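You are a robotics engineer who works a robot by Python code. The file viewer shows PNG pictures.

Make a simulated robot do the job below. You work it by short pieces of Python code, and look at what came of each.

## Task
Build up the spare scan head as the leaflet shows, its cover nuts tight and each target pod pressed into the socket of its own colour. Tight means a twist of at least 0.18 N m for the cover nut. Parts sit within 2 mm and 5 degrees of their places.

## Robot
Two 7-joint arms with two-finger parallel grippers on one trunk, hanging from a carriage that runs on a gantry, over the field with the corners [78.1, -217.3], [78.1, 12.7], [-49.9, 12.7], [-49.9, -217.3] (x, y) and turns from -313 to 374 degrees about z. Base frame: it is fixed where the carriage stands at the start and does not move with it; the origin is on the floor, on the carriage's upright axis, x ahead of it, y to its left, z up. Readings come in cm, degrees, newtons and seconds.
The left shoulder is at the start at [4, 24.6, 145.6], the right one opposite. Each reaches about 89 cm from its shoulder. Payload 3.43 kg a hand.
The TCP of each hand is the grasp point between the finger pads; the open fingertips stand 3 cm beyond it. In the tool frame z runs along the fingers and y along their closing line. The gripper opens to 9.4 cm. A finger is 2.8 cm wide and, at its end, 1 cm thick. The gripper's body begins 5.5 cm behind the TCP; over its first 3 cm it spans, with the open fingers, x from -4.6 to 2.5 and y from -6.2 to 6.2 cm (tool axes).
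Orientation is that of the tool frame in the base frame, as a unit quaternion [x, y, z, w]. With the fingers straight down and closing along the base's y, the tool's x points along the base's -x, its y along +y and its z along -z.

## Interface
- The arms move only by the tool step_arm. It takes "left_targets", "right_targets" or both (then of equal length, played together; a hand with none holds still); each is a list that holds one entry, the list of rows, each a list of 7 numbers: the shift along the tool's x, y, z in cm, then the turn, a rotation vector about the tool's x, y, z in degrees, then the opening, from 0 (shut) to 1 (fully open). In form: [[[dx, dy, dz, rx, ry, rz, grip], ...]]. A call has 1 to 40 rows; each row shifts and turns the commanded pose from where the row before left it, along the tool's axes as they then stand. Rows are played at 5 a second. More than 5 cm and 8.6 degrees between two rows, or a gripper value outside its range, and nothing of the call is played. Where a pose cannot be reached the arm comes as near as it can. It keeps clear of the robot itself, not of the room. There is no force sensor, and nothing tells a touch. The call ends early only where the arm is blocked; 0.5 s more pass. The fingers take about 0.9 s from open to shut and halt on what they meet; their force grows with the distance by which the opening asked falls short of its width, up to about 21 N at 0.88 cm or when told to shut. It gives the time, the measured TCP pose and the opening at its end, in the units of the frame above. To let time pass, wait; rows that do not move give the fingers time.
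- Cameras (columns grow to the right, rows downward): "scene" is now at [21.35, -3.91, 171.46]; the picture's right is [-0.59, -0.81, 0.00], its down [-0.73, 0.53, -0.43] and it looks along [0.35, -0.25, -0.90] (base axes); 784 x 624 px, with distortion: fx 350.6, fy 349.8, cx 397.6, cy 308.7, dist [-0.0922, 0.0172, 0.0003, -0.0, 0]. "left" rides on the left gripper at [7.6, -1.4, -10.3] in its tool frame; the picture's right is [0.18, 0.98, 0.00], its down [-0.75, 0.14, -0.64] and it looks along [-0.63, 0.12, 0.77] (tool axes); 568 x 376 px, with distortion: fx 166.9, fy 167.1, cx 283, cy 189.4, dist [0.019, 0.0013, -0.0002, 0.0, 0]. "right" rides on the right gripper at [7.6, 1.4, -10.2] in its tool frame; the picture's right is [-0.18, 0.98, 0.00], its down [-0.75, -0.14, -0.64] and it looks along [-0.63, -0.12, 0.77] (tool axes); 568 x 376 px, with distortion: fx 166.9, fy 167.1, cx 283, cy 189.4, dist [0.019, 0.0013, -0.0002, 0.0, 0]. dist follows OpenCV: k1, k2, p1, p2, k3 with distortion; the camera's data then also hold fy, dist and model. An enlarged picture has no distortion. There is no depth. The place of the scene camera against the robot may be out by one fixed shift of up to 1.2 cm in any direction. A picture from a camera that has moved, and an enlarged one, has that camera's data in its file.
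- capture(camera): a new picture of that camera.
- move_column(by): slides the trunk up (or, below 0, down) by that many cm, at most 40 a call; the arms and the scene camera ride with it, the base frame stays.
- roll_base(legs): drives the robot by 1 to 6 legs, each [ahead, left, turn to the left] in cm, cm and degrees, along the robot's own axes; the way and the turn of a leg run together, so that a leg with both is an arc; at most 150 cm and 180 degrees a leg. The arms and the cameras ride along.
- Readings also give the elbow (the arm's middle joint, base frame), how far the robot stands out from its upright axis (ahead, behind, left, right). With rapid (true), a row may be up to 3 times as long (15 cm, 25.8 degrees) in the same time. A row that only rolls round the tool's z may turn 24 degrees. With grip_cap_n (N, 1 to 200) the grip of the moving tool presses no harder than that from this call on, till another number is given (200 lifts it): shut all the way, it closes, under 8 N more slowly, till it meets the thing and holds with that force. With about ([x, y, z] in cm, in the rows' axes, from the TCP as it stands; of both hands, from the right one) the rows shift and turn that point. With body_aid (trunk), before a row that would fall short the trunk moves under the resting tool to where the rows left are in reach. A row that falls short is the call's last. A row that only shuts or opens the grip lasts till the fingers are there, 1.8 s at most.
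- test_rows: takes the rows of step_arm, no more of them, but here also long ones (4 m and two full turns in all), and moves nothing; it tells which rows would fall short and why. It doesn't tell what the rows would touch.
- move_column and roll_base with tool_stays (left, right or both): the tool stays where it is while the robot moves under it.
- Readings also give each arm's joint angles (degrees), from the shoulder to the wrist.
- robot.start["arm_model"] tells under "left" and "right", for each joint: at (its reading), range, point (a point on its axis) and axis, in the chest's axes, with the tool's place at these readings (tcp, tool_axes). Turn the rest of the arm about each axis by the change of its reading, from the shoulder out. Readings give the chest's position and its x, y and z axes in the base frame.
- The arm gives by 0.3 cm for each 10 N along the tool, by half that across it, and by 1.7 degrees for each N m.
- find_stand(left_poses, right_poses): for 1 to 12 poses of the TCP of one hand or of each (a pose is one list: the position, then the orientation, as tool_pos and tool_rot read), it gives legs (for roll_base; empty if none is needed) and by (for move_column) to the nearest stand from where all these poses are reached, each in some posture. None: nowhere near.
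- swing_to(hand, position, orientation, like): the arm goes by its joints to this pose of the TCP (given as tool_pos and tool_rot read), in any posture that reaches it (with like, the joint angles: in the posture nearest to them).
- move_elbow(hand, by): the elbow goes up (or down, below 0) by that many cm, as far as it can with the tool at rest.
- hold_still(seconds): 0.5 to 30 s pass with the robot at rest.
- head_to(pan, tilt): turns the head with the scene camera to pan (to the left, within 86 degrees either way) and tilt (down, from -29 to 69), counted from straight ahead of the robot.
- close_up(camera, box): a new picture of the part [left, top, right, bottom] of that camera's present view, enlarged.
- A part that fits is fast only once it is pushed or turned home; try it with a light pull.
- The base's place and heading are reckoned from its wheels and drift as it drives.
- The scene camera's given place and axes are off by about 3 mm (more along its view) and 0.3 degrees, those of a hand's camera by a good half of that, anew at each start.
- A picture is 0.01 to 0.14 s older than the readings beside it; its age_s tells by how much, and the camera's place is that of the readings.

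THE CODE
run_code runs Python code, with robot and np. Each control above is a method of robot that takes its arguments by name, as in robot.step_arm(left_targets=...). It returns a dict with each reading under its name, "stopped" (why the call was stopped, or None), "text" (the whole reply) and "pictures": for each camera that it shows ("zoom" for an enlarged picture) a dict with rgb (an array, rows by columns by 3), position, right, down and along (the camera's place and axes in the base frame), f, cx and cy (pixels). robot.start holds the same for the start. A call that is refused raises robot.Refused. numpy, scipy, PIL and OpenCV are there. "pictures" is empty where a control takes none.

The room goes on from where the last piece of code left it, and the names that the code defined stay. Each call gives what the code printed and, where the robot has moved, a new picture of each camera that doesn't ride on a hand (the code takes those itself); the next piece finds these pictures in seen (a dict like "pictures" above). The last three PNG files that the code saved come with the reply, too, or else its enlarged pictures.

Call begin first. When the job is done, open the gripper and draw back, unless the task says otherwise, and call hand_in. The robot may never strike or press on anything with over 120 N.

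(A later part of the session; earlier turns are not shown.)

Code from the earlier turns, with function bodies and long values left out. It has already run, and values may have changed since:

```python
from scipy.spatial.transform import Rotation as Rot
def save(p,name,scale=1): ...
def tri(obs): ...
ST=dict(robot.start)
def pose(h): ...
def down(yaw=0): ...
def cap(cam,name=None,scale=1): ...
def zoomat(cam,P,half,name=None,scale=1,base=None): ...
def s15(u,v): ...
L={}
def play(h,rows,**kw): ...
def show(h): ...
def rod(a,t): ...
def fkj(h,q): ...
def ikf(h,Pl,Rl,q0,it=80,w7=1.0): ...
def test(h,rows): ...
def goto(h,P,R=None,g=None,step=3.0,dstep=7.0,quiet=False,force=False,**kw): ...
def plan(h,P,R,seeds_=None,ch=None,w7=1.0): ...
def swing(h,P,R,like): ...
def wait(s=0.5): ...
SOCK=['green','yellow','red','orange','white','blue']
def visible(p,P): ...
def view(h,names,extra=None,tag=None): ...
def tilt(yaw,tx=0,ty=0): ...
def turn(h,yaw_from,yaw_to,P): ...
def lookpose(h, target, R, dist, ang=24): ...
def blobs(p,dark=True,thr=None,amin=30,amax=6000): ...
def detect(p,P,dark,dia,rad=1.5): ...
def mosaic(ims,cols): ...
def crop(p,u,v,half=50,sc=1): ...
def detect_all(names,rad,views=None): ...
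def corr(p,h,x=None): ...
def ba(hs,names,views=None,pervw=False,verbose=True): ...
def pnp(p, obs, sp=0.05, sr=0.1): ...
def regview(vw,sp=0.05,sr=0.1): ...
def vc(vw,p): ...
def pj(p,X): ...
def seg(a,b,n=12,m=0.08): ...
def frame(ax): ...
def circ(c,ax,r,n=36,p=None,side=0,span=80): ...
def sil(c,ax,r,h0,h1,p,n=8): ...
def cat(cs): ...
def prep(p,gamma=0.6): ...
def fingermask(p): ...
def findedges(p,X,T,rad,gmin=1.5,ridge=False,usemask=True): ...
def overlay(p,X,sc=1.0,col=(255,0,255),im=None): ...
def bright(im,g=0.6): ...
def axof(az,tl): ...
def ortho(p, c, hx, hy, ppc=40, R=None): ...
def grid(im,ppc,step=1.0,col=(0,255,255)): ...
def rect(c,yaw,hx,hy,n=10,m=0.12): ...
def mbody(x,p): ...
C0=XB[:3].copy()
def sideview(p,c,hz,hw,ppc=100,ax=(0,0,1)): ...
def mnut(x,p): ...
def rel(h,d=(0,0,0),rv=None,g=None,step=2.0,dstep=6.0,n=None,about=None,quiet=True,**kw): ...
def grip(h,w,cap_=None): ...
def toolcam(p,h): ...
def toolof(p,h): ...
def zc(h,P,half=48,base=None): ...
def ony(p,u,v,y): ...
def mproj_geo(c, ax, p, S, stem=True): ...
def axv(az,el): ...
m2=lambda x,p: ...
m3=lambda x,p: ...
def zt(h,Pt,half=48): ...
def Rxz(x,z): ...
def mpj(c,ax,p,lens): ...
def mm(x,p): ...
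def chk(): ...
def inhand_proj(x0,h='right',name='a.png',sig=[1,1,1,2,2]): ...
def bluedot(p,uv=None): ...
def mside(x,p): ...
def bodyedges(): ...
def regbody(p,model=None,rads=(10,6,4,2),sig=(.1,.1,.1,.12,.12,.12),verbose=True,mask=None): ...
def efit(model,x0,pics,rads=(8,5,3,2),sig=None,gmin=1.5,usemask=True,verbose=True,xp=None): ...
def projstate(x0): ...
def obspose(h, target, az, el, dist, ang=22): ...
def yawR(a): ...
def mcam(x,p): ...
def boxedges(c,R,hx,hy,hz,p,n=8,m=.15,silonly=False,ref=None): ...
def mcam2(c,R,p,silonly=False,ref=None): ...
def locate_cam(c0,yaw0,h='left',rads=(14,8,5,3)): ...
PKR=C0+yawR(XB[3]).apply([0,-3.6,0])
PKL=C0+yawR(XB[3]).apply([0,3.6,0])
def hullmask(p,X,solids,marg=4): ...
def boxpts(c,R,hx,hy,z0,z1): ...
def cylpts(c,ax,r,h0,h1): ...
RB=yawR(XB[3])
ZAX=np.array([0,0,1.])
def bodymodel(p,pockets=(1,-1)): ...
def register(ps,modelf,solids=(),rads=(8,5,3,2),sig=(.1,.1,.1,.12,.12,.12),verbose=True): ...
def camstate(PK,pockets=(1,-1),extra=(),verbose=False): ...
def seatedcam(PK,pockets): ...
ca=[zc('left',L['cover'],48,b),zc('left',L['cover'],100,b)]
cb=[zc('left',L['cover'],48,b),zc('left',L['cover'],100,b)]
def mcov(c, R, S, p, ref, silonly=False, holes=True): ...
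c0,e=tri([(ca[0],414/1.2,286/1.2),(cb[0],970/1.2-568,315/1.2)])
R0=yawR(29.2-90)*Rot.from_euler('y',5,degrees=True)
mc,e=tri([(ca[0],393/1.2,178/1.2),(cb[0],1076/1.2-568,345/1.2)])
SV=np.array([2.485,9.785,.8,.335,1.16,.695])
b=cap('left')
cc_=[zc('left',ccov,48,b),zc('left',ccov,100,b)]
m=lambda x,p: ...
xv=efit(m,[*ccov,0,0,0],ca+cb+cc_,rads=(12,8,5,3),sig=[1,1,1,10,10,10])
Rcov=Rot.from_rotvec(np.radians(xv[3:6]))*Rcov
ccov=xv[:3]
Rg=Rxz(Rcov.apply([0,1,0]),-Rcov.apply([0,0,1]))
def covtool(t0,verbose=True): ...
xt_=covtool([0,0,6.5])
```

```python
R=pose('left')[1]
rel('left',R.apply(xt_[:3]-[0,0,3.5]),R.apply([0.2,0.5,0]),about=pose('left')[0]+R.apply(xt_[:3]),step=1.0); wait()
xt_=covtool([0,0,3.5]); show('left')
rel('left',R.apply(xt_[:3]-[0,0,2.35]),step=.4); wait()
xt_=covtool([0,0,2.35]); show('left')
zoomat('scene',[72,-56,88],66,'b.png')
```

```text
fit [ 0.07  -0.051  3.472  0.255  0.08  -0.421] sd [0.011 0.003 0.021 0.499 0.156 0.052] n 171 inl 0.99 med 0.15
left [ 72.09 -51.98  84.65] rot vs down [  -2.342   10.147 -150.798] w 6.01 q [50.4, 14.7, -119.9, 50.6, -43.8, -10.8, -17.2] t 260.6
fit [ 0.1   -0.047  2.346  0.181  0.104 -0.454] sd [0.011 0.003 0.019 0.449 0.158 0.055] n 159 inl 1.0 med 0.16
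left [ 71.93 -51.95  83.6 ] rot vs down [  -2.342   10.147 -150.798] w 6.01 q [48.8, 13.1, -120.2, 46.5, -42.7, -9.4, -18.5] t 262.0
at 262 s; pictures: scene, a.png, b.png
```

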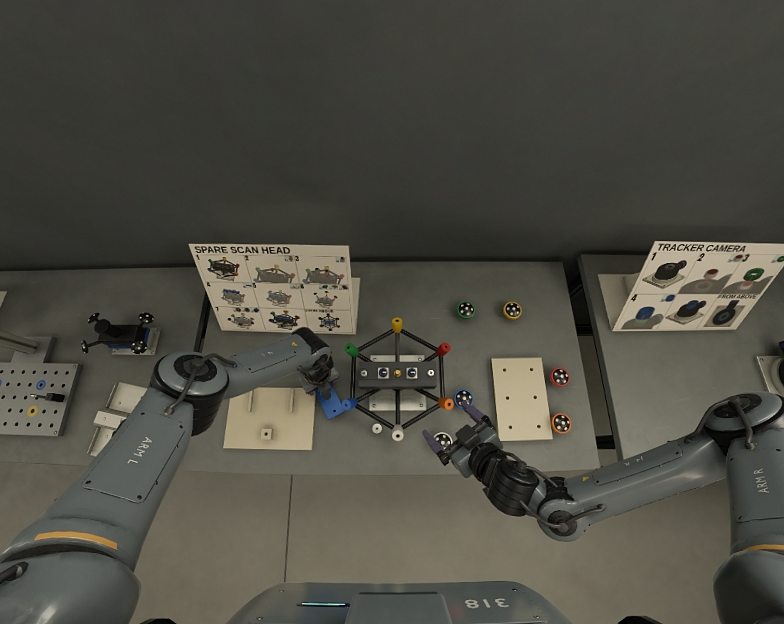

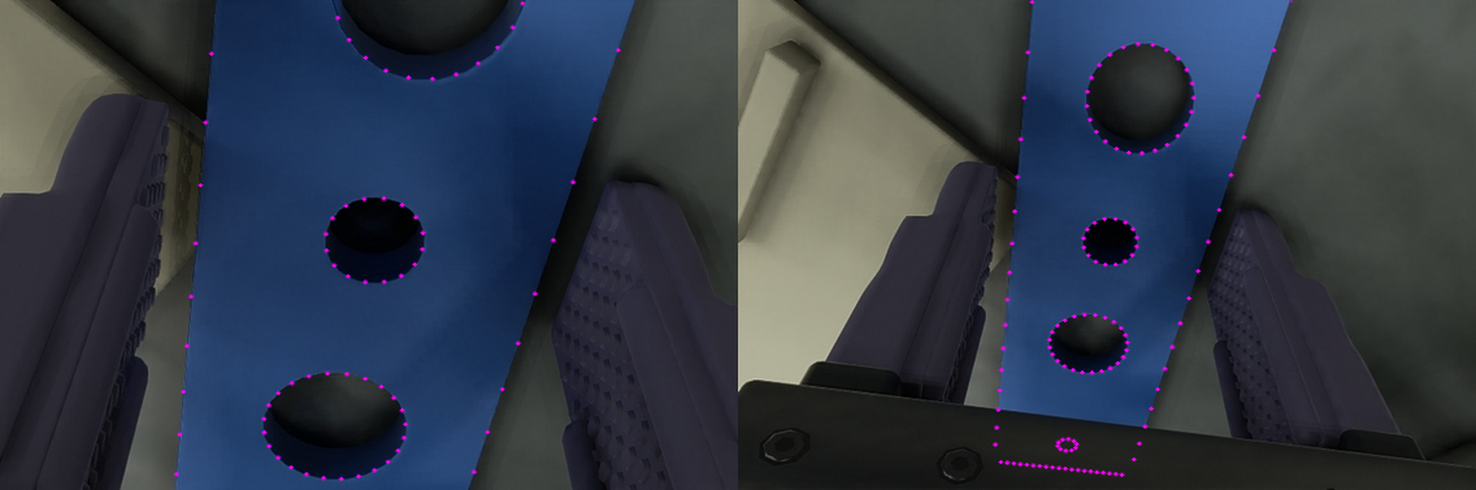

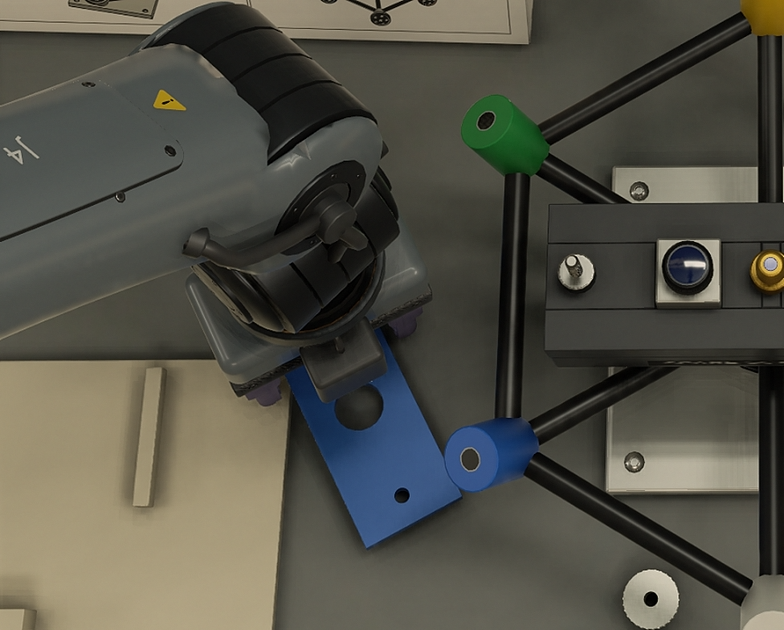

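```python
grip('left',0,7); grip('left',0,200)
rel('left',[0,0.3,3],step=0.7); rel('left',[-1,4,2],step=1.5); wait()
xt_=covtool([0,0,2.35]); show('left')
goto('left',[71,-48,106],down(-151),step=2.0)
goto('left',[72.5,-58,105],down(-90),step=2.0,dstep=6); wait()
xt_=covtool([0,0,2.35]); show('left')
```

```text
width 4.99
width 4.96
fit [ 0.104 -0.026  2.329  0.358  0.189 -0.283] sd [0.013 0.004 0.024 0.483 0.186 0.063] n 148 inl 0.89 med 0.29
left [ 70.98 -47.49  88.66] rot vs down [  -2.342   10.147 -150.798] w 4.96 q [56.1, 25.9, -121.2, 67.2, -44.3, -14.7, -15.2] t 267.0
err [ 0.23 -0.23 -0.07] [ 0.193  0.168 -0.177] q [73.8, 46.1, -115.4, 104.6, -56.4, -19.7, -5.9] w 4.96
err [-0.02  0.21 -0.09] [0.081 0.243 0.162] q [65.4, 32.6, -104.0, 96.9, -64.8, -23.5, 62.0] w 4.96
fit [ 0.11  -0.028  2.309  0.776  0.556 -0.288] sd [0.013 0.004 0.023 0.461 0.175 0.061] n 164 inl 0.88 med 0.32
left [ 72.47 -57.8  104.91] rot vs down [ -0.127   0.254 -89.838] w 4.96 q [65.4, 32.6, -104.1, 97.0, -64.8, -23.4, 61.9] t 272.3
at 272 s; pictures: scene, a.png
```

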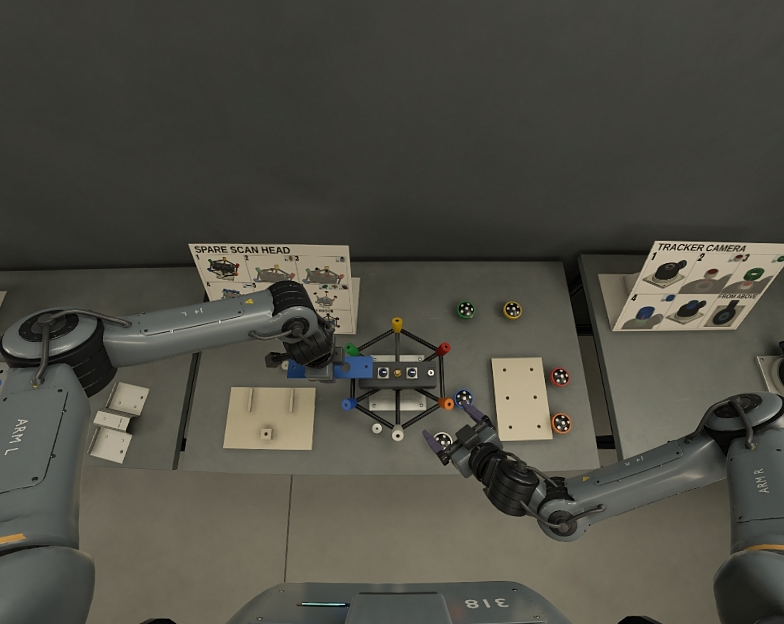

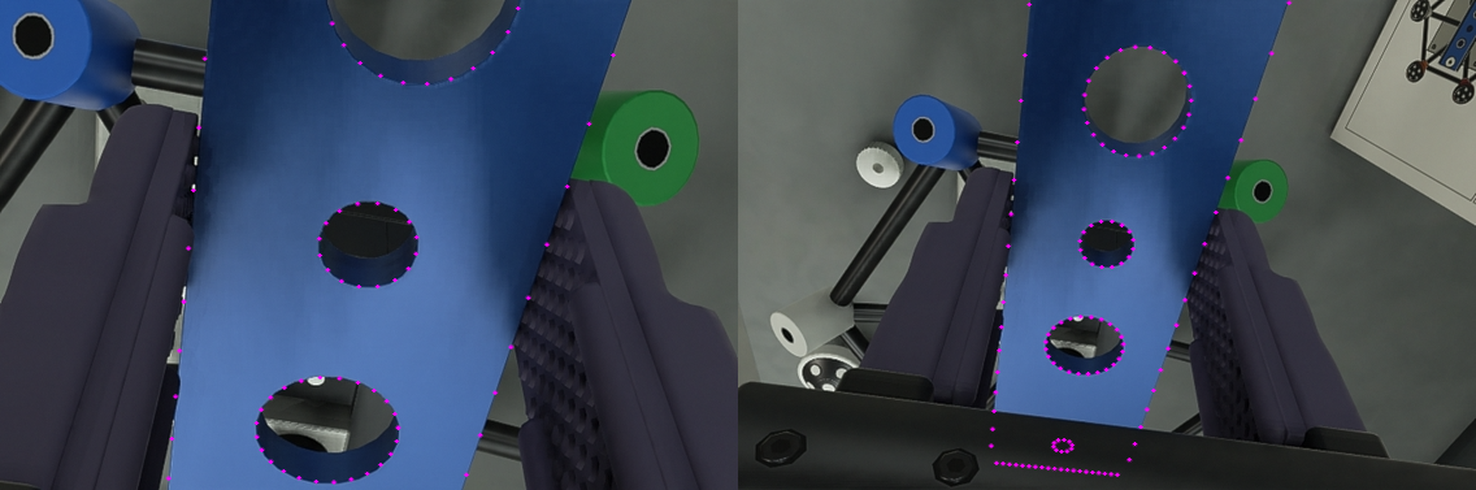

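```python
goto('left',[C0[0],C0[1]-.1,104],down(-90),step=2)
goto('left',[C0[0],C0[1]-.1,100.8],down(-90),step=1.0); wait()
exC=[boxpts(PK_,RB,1.5,1.5,0,2.3) for PK_ in(PKL,PKR)]
def covstate(verbose=False,rads=(10,6,4,3)):
    P,R=pose('left'); g=P+R.apply([0.1,0,2.32]); Rb=R*down(-90).inv()
    sol=[boxpts(g,Rb,2.6,9.9,-.95,.15)]+exC
    b=cap('left'); pl,Xl=register([zc('left',g+[0,7,0],60,b),zc('left',g+[0,2,0],110,b),zc('left',L['blue'],48,b),zc('left',L['green'],48,b),zc('left',L['white'],48,b),zc('left',L['yellow'],48,b)],lambda p:bodymodel(p,()),sol,verbose=verbose)
    b=cap('right'); pr_,Xr=register([zc('right',g+[0,-6,-1],48,b),zc('right',g+[0,4,-1],48,b),zc('right',L['red'],48,b)],lambda p:bodymodel(p,()),sol,verbose=verbose)
    P,R=toolof(pl[0],'left'); g=P+R.apply([0.1,-.02,2.32]); Rb=R*down(-90).inv()
    m=lambda x,p: mcov(x[:3],Rot.from_rotvec(np.radians(x[3:6]))*Rb,SV,p,(g,Rb),silonly=True,holes=any(p is q for q in pl))
    x=efit(m,[*g,0,0,0],pl[:2]+pr_[:2],rads=rads,sig=[.3,.3,.3,1,1,1],verbose=verbose)
    Rk=Rot.from_rotvec(np.radians(x[3:6]))*Rb; rv=np.degrees((Rk*RB.inv()).as_rotvec())
    hs=[x[:3]+Rk.apply([0,s*8.405,-.8])-L[n] for s,n in((1,'studL'),(-1,'studR'))]
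    print('holes(bottom) vs stud tips',hs[0],hs[1],'rot',rv,'in tool',R.inv().apply(x[:3]-P))
    save(mosaic([overlay(p,m(x,p)[0],1.2,im=overlay(p,XX,1.2,(0,255,255))) for p,XX in((pl[0],Xl),(pl[1],Xl),(pr_[0],Xr),(pr_[1],Xr))],2),'a.png')
    return np.mean(hs,0),rv,x
d,rv,x=covstate(True)
```

```text
err [0.026 0.125 0.06 ] [ 0.162 -0.162  0.243] q [63.1, 8.0, -102.1, 80.1, -69.5, -23.7, 71.0] w 4.96
err [-0.054 -0.155  0.06 ] [ 0.    -0.162  0.243] q [60.3, 6.3, -103.8, 74.4, -65.2, -24.0, 66.7] w 4.96
fit [-0.027  0.01   0.075 -0.01  -0.     0.022] sd [0.013 0.032 0.013 0.09  0.026 0.02 ] n 95 inl 0.91 med 0.26
fit [-0.12  -0.094  0.06   0.118  0.042  0.197] sd [0.028 0.036 0.023 0.059 0.046 0.027] n 183 inl 0.91 med 0.26
fit [ 72.546 -73.507  98.533  -0.079   0.37    0.321] sd [0.005 0.005 0.005 0.046 0.129 0.048] n 199 inl 0.83 med 0.53
holes(bottom) vs stud tips [-0.102 -0.193  0.918] [ 0.024 -0.183  0.948] rot [-0.103  0.186  0.389] in tool [ 0.052 -0.015  2.388]
at 276 s; pictures: scene, a.png
```

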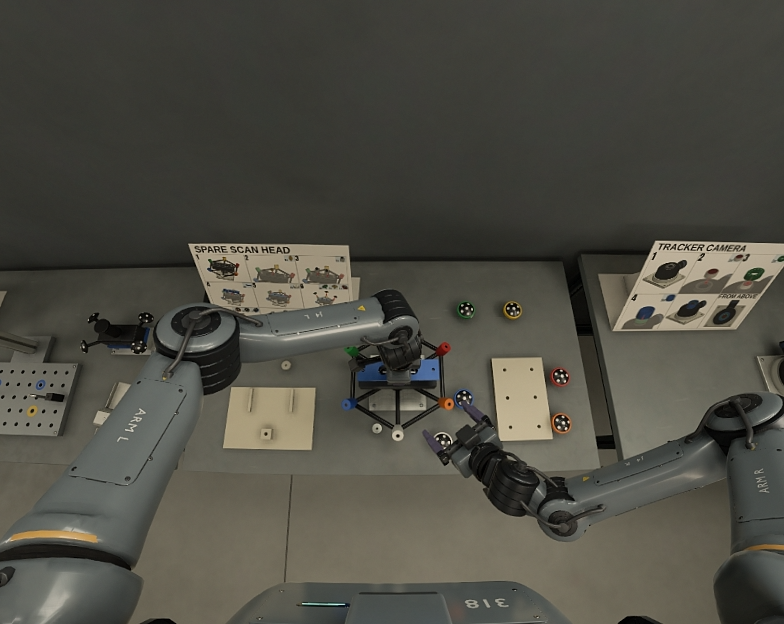

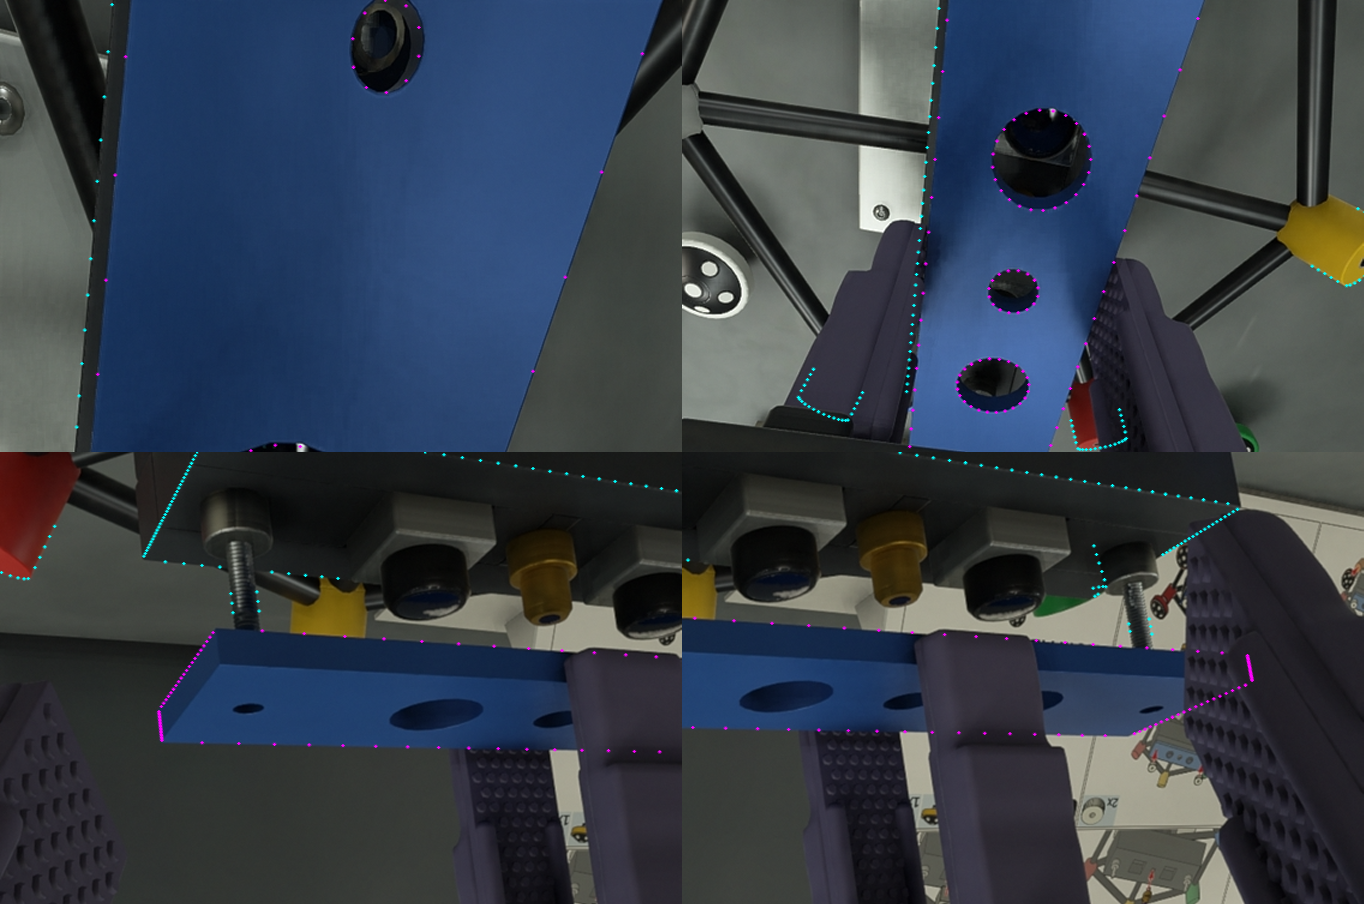

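```python
rel('left',-d+[0,0,0.35],-rv*[1,.5,1],about=x[:3],n=3); wait(); d,rv,x=covstate()
for i in range(3):
    if np.abs(d[:2]).max()<0.035 and abs(rv[2])<0.2: break
    rel('left',[-d[0],-d[1],0.2-d[2]],[0,0,-rv[2]],n=1); wait(); d,rv,x=covstate()
show('left')
```

```text
holes(bottom) vs stud tips [ 0.048 -0.082  0.236] [ 0.015 -0.072  0.275] rot [-0.133  0.277 -0.155] in tool [ 0.043 -0.017  2.384]
holes(bottom) vs stud tips [0.032 0.017 0.177] [-0.001  0.027  0.213] rot [-0.123  0.205 -0.156] in tool [ 0.037 -0.016  2.384]
left [ 72.56 -73.27 100.29] rot vs down [  0.127  -0.127 -90.243] w 4.96 q [59.9, 6.2, -104.3, 73.4, -64.1, -23.9, 65.3] t 278.4
at 278 s; pictures: scene, a.png
```

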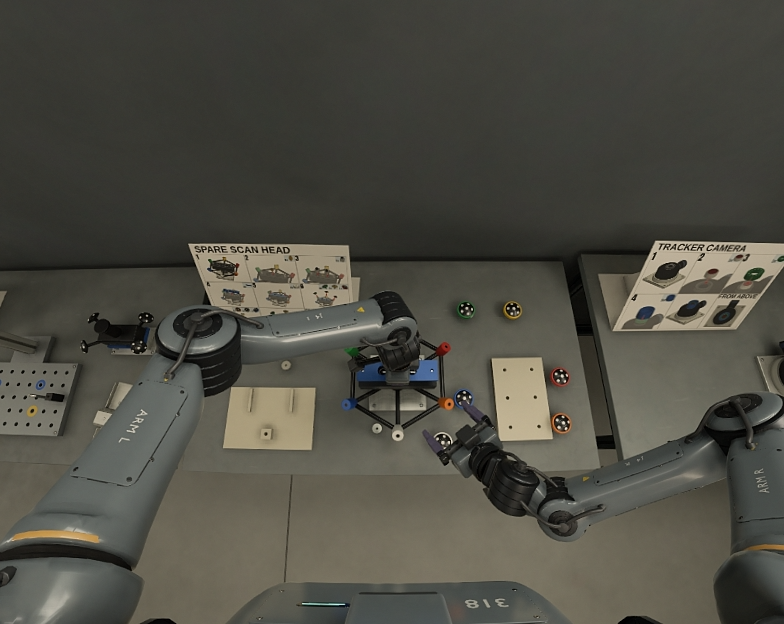

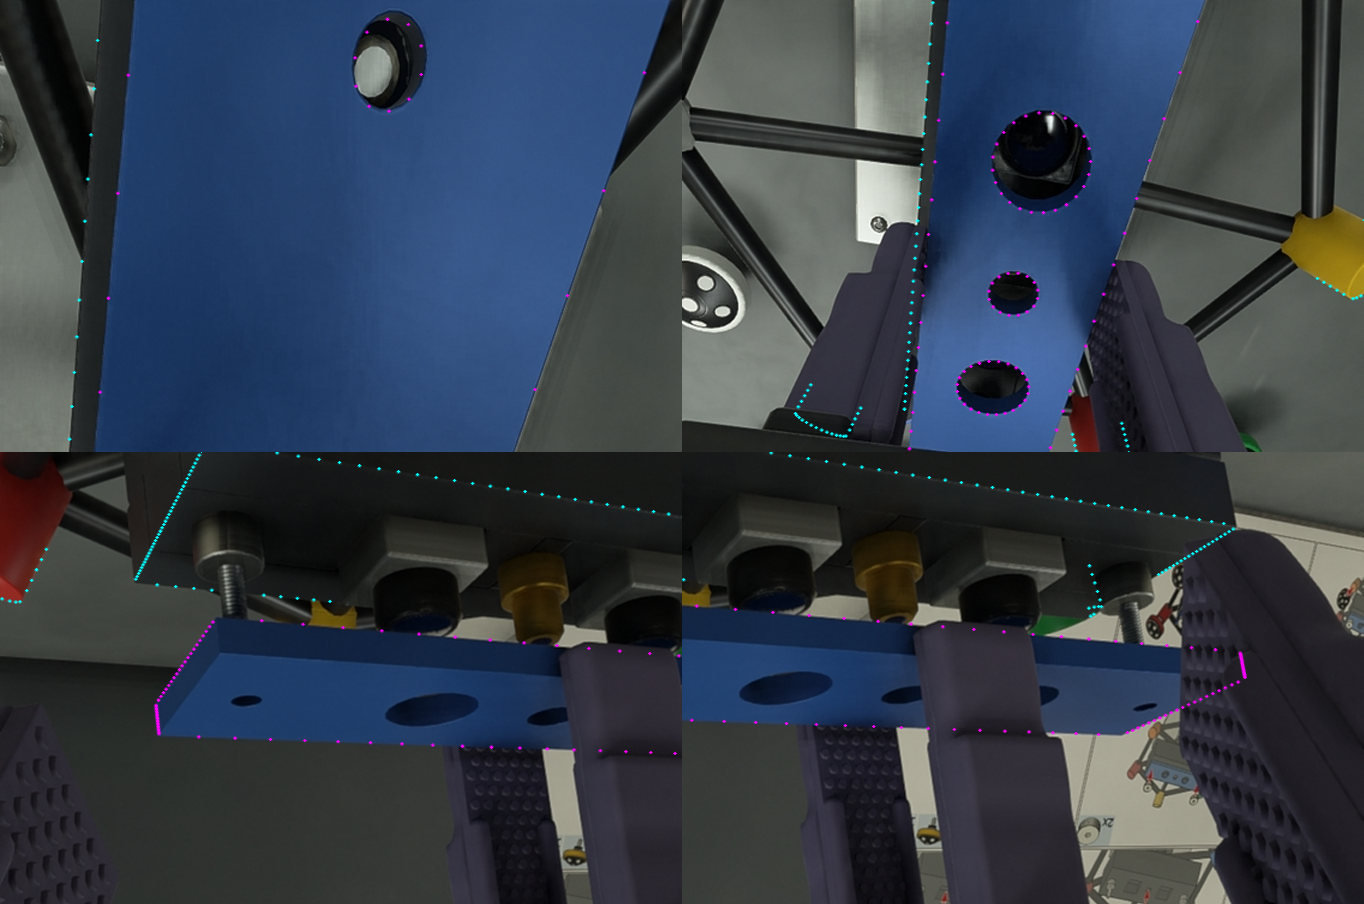

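```python
rel('left',[0,0,-0.7],n=5); wait(); d,rv,x=covstate()
if d[2]<-0.35 and np.abs(rv[:2]).max()<1:
    rel('left',[0,0,-0.9],n=5); wait(); d,rv,x=covstate()
show('left')
```

```text
holes(bottom) vs stud tips [ 0.001  0.055 -0.551] [-0.032  0.065 -0.511] rot [-0.136  0.052 -0.153] in tool [ 0.048 -0.015  2.383]
holes(bottom) vs stud tips [-0.006 -0.037 -1.407] [-0.025 -0.027 -1.376] rot [-0.106  0.005 -0.107] in tool [ 0.042 -0.013  2.383]
left [ 72.56 -73.32  98.71] rot vs down [  0.127  -0.127 -90.324] w 4.96 q [58.5, 5.3, -105.2, 70.4, -62.0, -23.8, 63.2] t 282.2
at 282 s; pictures: scene, a.png
```

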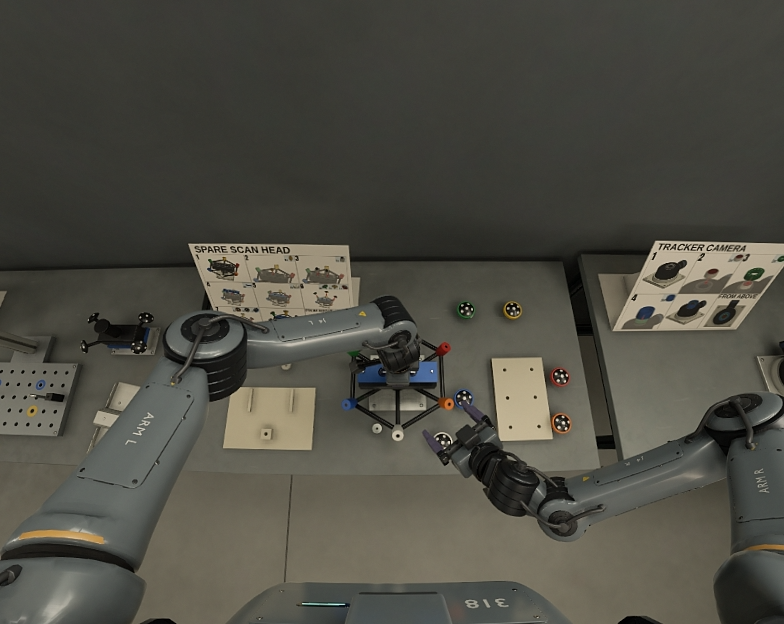

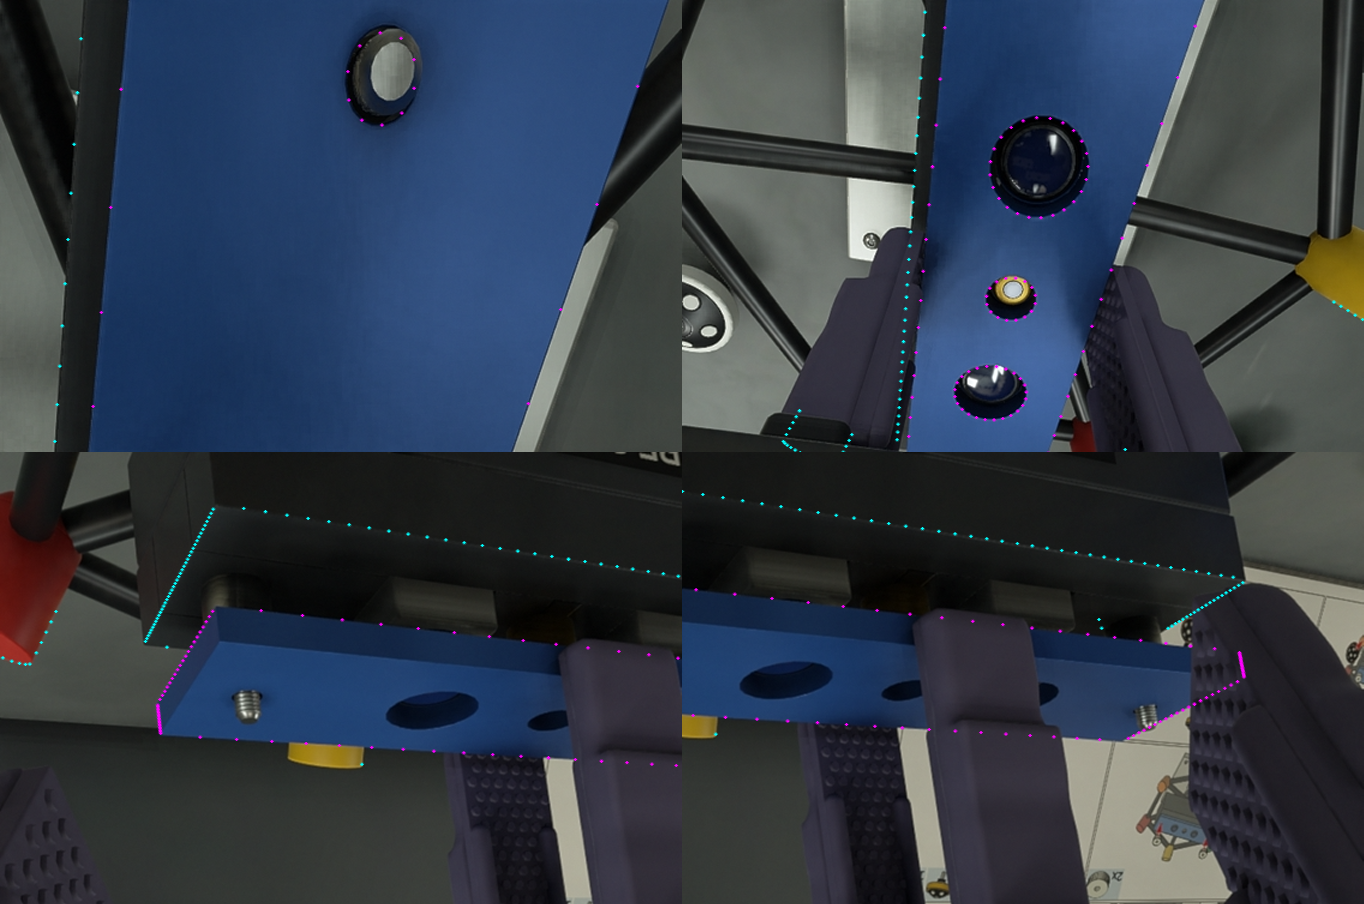

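```python
rel('left',[0,0.02,-0.85],n=5); wait(); d,rv,x=covstate(); show('left')
rel('left',[0,0,-0.25],n=2); wait(); d,rv,x=covstate(); show('left'); print('cover top above body',x[2]-C0[2])
rel('left',[0,0,0.15],n=1)
grip('left',7.0); rel('left',[0,0,6]); wait()
b=cap('right'); save(np.hstack([zc('right',C0+[0,-5,1.5],48,b)['rgb'],zc('left',C0+[0,0,1.8],100)['rgb']]),'b.png',1.2)
```

```text
holes(bottom) vs stud tips [ 0.023  0.047 -2.186] [-0.006  0.057 -2.182] rot [-0.012 -0.088 -0.142] in tool [ 0.045 -0.02   2.376]
left [ 72.57 -73.24  97.88] rot vs down [  0.127  -0.127 -90.324] w 4.96 q [57.8, 4.9, -105.6, 68.8, -61.0, -23.6, 62.1] t 284.0
holes(bottom) vs stud tips [ 0.035 -0.023 -2.201] [ 0.031 -0.013 -2.25 ] rot [ 0.165  0.008 -0.056] in tool [-0.019 -0.009  2.4  ]
left [ 72.59 -73.25  97.86] rot vs down [  0.255  -0.127 -90.162] w 4.96 q [57.8, 4.8, -105.6, 68.7, -61.1, -23.6, 62.1] t 285.1
cover top above body 1.8185564913168406
width 6.99
at 288 s; pictures: scene, a.png, b.png
```

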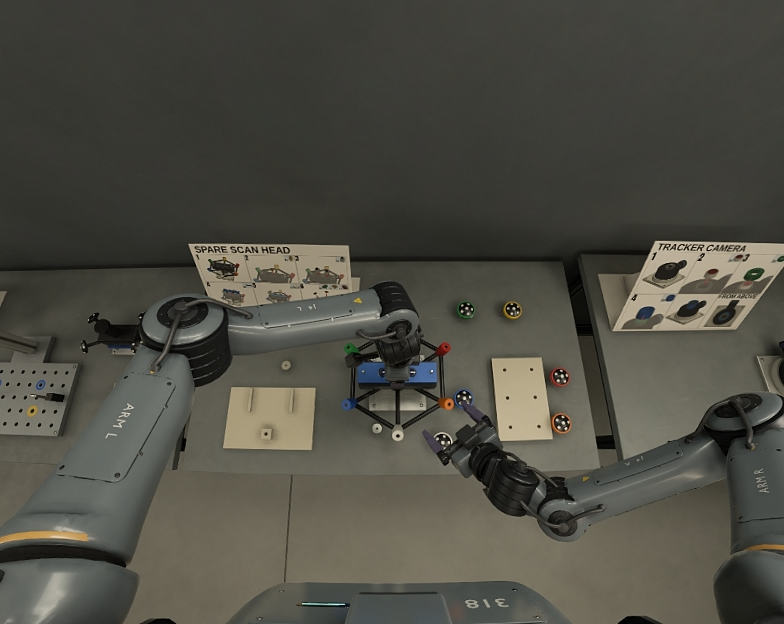

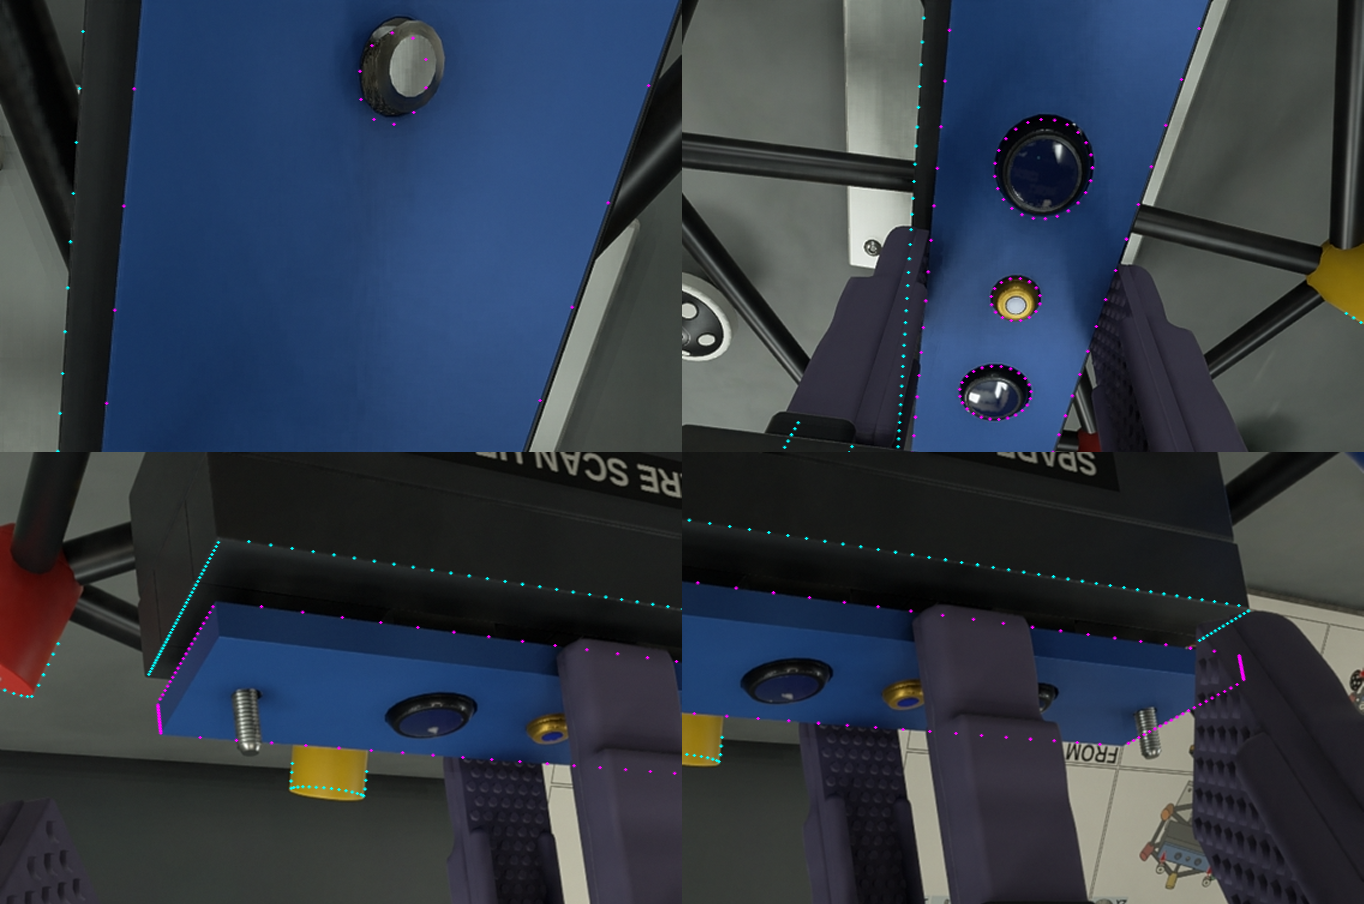

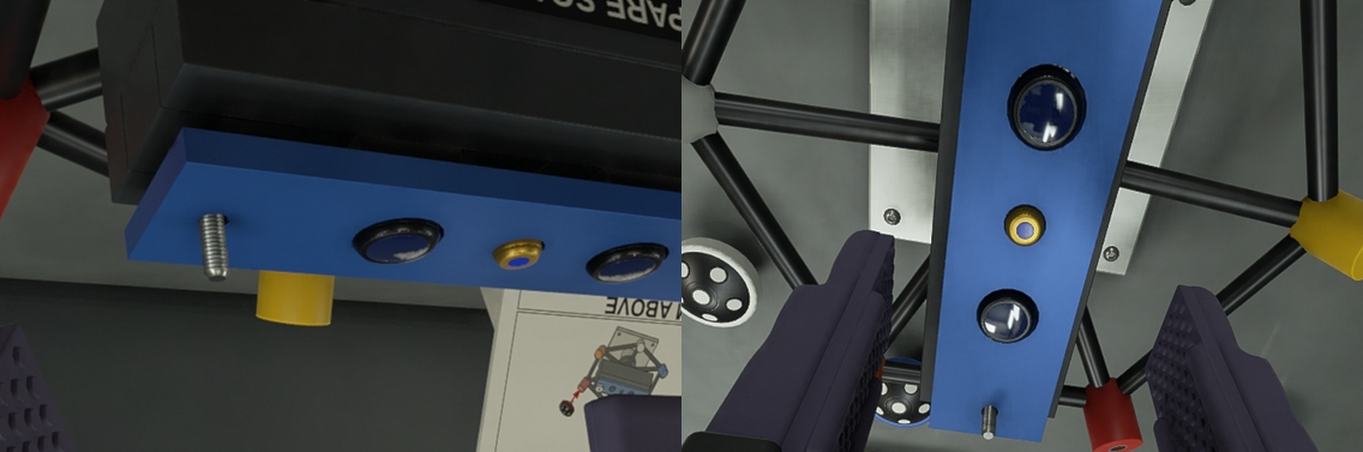

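```python
SN=np.array([1.33,.343,1.25])
def mnut2(c,ax,p): return cat([circ(c,ax,SN[0],30,p,-1,75),circ(c,ax,SN[0],16,p,1,60),circ(c,ax,SN[1],20)])
def locate_nut(c0,h='left',rads=(16,10,6,3),name='a.png',sz=.001):
    z=zc(h,c0); m=lambda x,p: mnut2(x,ZAX,p)
    x=efit(m,c0,[z],rads=rads,sig=[1,1,sz]); save(overlay(z,m(x,z)[0],1.5),name)
    P,R=toolof(z,h); t=R.inv().apply(x-P); print('in tool',t); return x,t,R
goto('left',[74,-48,104],down(-90),g=4.5/9.4)
cn=np.r_[L['nut1'][:2],81.3]
goto('left',[*cn[:2],92],down(-90)); wait()
cn,t,R=locate_nut(cn)
print(plan('left',[*cn[:2],83.2],down(-90),[ST['left_joint angles']]))
rel('left',R.apply(t-[0,0,4.5]),step=1.5); wait()
cn,t,R=locate_nut(cn); show('left')
```

```text
err [ 0.01 -0.08 -0.04] [ 0.162  0.324 -0.324] q [65.8, 44.5, -105.2, 95.6, -59.1, -19.9, 47.7] w 4.49
err [-0.039  0.033 -0.02 ] [-0.081 -0.243  0.162] q [56.0, 37.1, -108.9, 64.6, -42.8, -8.8, 28.7] w 4.49
fit [ 77.479 -40.956  81.3  ] sd [0.004 0.004 0.001] n 66 inl 1.0 med 0.33
in tool [ 0.02  -0.202 10.718]
[(array([  43.,   20., -101.,   29.,  -38.,    0.,   14.]), 27, array([ 60., -40., 132.]))]
fit [ 77.414 -40.815  81.3  ] sd [0.004 0.003 0.001] n 66 inl 1.0 med 0.27
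in tool [-0.163 -0.041  4.517]
left [ 77.44 -40.71  85.81] rot vs down [  0.     -0.254 -89.838] w 4.49 q [49.5, 27.1, -111.5, 45.4, -36.6, -1.3, 25.1] t 294.3
at 294 s; pictures: scene, a.png
```

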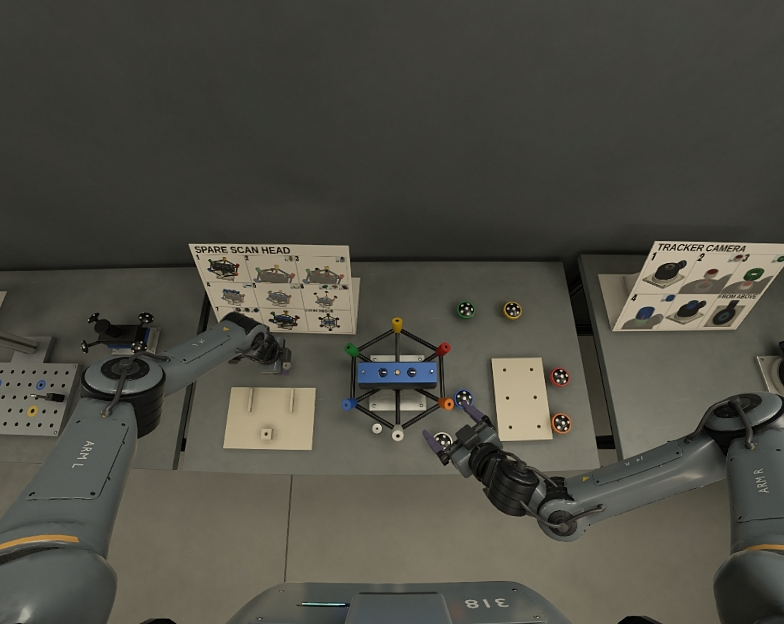

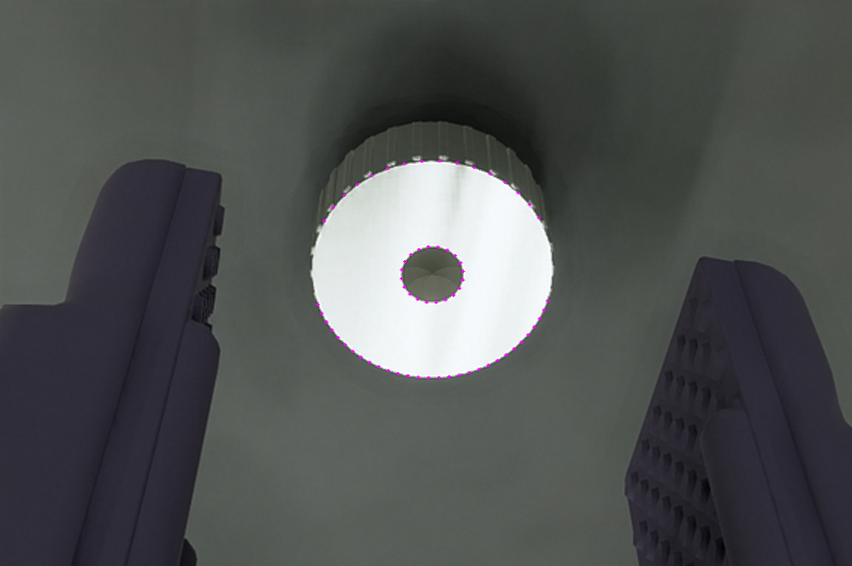

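```python
rel('left',R.apply(t-[0,0,1.95]),step=.8); wait()
cn,t,R=locate_nut(cn,sz=.08); show('left')
if abs(t[0])>.05 or abs(t[2]-1.95)>.1:
    rel('left',R.apply(t-[0,0,1.95]),n=1); wait(); cn,t,R=locate_nut(cn,sz=.08)
grip('left',0,7); grip('left',0,200)
rel('left',[0,0,3],step=1); rel('left',[-2,-3,17],step=3); wait()
def nuttool(h='left',t0=(0,0,1.95),name='a.png',verbose=True):
    z=toolcam(zt(h,t0),h); m=lambda x,p: mnut2(x[:3],np.array([np.radians(x[3]),np.radians(x[4]),-1]),p)
    x=efit(m,[*t0,0,0],[z],rads=(12,8,5,3),sig=[1,1,1,1,1],verbose=verbose); save(overlay(z,m(x,z)[0],1.5),name); return x
xn=nuttool(); show('left')
```

```text
fit [ 77.507 -40.856  81.408] sd [0.004 0.014 0.021] n 66 inl 0.97 med 0.11
in tool [0.112 0.059 1.896]
left [ 77.33 -40.89  83.16] rot vs down [  0.     -0.254 -89.838] w 4.49 q [45.7, 20.5, -112.3, 32.6, -34.6, 3.8, 23.1] t 296.0
fit [ 77.528 -40.915  81.369] sd [0.004 0.014 0.022] n 66 inl 0.97 med 0.1
in tool [-0.019 -0.019  1.896]
width 2.51
width 2.43
fit [-0.033  0.023  1.923  0.325  0.198] sd [0.039 0.009 0.063 0.594 0.452] n 59 inl 0.93 med 0.13
left [ 75.42 -43.68 103.27] rot vs down [  0.     -0.254 -89.838] w 2.43 q [66.4, 48.0, -106.6, 91.9, -55.6, -16.7, 41.2] t 302.7
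at 303 s; pictures: scene, a.png
```

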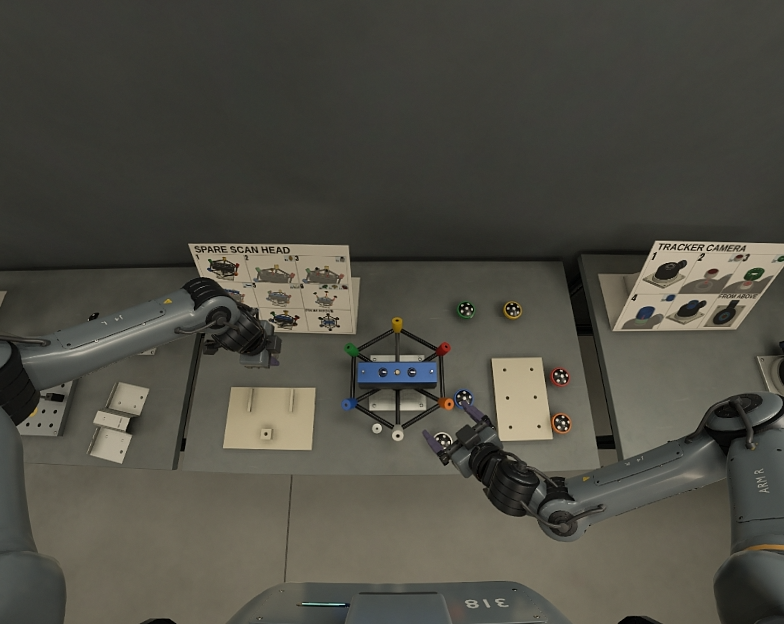

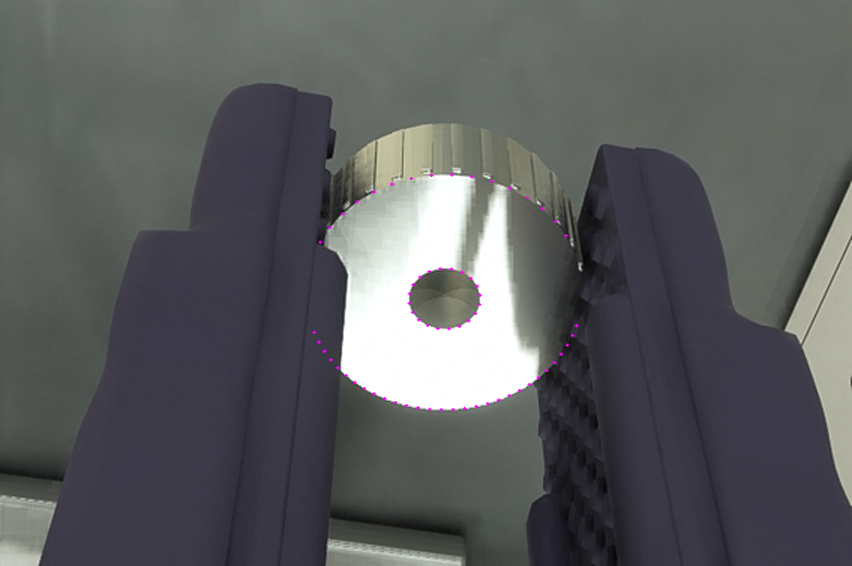

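```python
P,R=obspose('right',L['studL'],250,14,35,24); print(P,plan('right',P,R,[ST['right_joint angles']]))
goto('right',P,R)
goto('left',[*L['studL'][:2],104],down(0),step=2.5)
goto('left',L['studL']+[0,0,0.7+1.25+1.92],down(0),step=1.2); wait()
def covmodel(p):
    c=C0+[0,0,1.8]
    X,T=bodymodel(p,()); k=hullmask(p,X,[boxpts(c,RB,2.6,9.9,-1.8,.1)]); 
    return cat([(X[k],T[k])]+boxedges(c,RB,SV[0],SV[1],SV[2],p,n=24,m=.04,silonly=True)+[circ(c+RB.apply([0,yy,0]),ZAX,r,n,p,1,60) for yy,r,n in((3.6,SV[4],12),(-3.6,SV[4],12))])
def nutstate(stud,h='left',o='right',verbose=False,tz=1.92,extra=()):
    S=L[stud]; P,R=pose(h); g=P+R.apply([0,0,tz]); sol=[cylpts(g,ZAX,1.45,-1.35,.1)]+list(extra)
    b=cap(h); pl,Xl=register([zc(h,g,48,b),zc(h,g,110,b)]+[zc(h,L[n],48,b) for n in SOCK if visible(b,L[n])],covmodel,sol,verbose=verbose)
    b=cap(o); pr_,Xr=register([zc(o,S,48,b),zc(o,C0,48,b)],covmodel,sol,verbose=verbose)
    P,R=toolof(pl[0],h); g=P+R.apply([0,0,tz]); ax=R.apply([0,0,-1])
    def m(x,p):
        if p is pl[0]: return mnut2(x[:3],ax,p)
        return cat([circ(x[:3]-ax*x[3],ax,1.34,30,p,1,80),circ(x[:3],ax,1.33,20,p,-1,70)]+sil(x[:3],ax,1.355,-1.1,-.2,p,6))
    x=efit(m,[*g,1.25],[pl[0],pr_[0]],rads=(8,5,3),sig=[.3,.3,.3,.05],verbose=verbose)
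    bot=x[:3]-ax*x[3]-S; print('nut bottom vs stud tip',bot,'thick',x[3].round(3),'in tool',R.inv().apply(x[:3]-P),'tilt',np.degrees(ax[:2]))
    save(np.hstack([overlay(p,m(x,p)[0],1.3,im=overlay(p,XX,1.3,(0,255,255))) for p,XX in((pl[0],Xl),(pr_[0],Xr))]),'a.png')
    return bot,x
bot,x=nutstate('studL',verbose=True)
```

```text
[ 66.614 -85.281 104.75 ] [(array([ 29.,  57., -86., 107.,  -7.,  -1.,  36.]), 37, array([  48., -125.,  138.]))]
err [-0.004  0.401  0.06 ] [-0.211 -0.09  -0.187] q [55.8, 53.1, -123.3, 107.1, 11.1, -2.4, 46.5] w 9.39
err [-0.28 -0.14  0.05] [ 0.115 -0.344 -0.115] q [54.1, 22.5, -89.0, 88.5, -74.6, -32.6, 151.2] w 2.43
err [ 0.08  0.03 -0.05] [-0.344 -0.115 -0.229] q [51.7, 21.5, -90.2, 82.6, -68.6, -32.7, 144.7] w 2.43
fit [-0.043 -0.038  0.057 -0.053  0.15   0.086] sd [0.017 0.02  0.015 0.066 0.036 0.025] n 187 inl 0.75 med 0.67
fit [-0.148 -0.046 -0.008 -0.     0.178  0.108] sd [0.02  0.031 0.02  0.047 0.039 0.067] n 284 inl 0.85 med 0.22
fit [ 72.707 -65.004  98.844   1.23 ] sd [0.017 0.005 0.026 0.032] n 59 inl 0.88 med 0.25
nut bottom vs stud tip [ 0.129 -0.097  0.814] thick 1.23 in tool [-0.011  0.016  1.891] tilt [-0.09   0.129]
at 309 s; pictures: scene, a.png
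```

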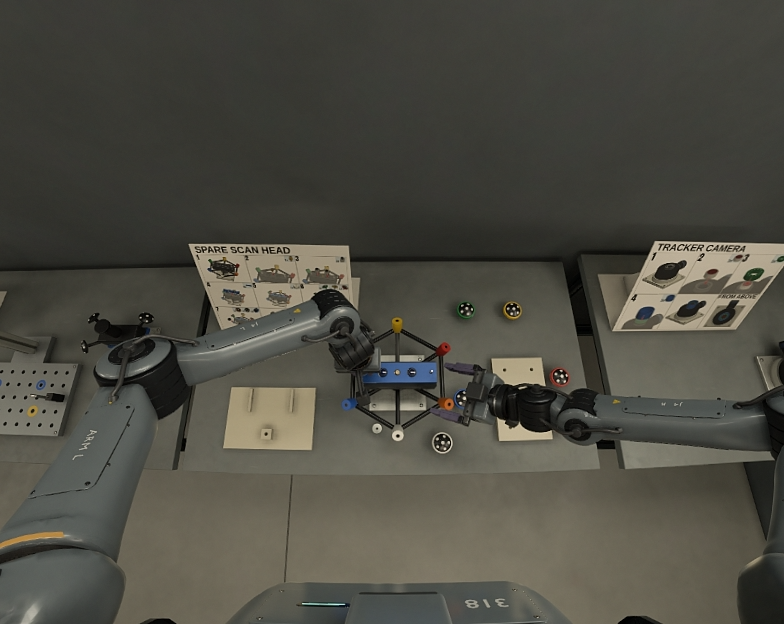

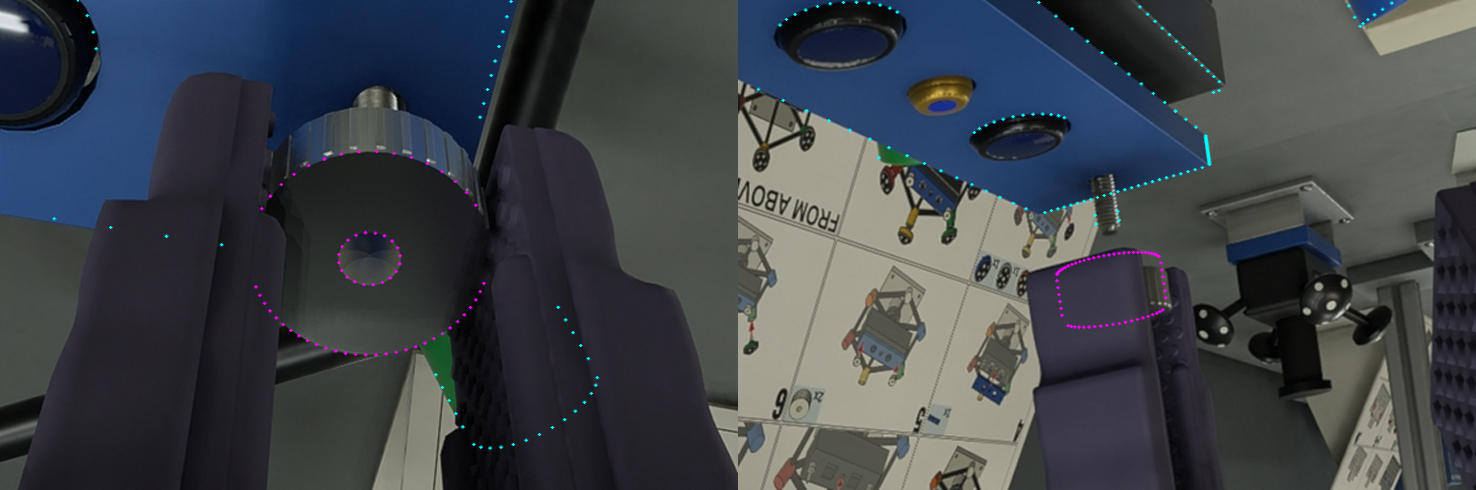

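```python
rel('left',-bot+[0,0,0.3],n=2); wait(); bot,x=nutstate('studL',tz=1.9)
for i in range(3):
    if np.abs(bot[:2]).max()<0.035: break
    rel('left',[-bot[0]*.8,-bot[1]*.8,0.2-bot[2]],n=1); wait(); bot,x=nutstate('studL',tz=1.9)
show('left')
rel('left',[0,0,-0.25-bot[2]],n=4); wait(); bot,x=nutstate('studL',tz=1.9); show('left')
```

```text
nut bottom vs stud tip [ 0.04  -0.094  0.233] thick 1.248 in tool [-0.01   0.016  1.887] tilt [0.378 0.13 ]
nut bottom vs stud tip [-0.061 -0.007  0.582] thick 1.046 in tool [ 0.093 -0.005  1.723] tilt [0.42  0.133]
nut bottom vs stud tip [ 0.102  0.056 -0.119] thick 1.25 in tool [-0.017  0.016  1.902] tilt [0.362 0.263]
nut bottom vs stud tip [-0.071  0.077  0.151] thick 1.25 in tool [-0.009  0.019  1.889] tilt [0.347 0.046]
left [ 72.53 -64.76 100.02] rot vs down [-0.229  0.458 -0.229] w 2.43 q [51.1, 21.4, -90.3, 81.6, -67.9, -32.4, 143.7] t 313.5
nut bottom vs stud tip [ 0.081 -0.027 -0.196] thick 1.25 in tool [-0.011  0.018  1.892] tilt [0.263 0.114]
left [ 72.72 -64.76  99.7 ] rot vs down [-0.344  0.344 -0.229] w 2.43 q [50.9, 21.0, -90.5, 80.8, -67.3, -32.5, 143.1] t 315.1
at 315 s; pictures: scene, a.png
```

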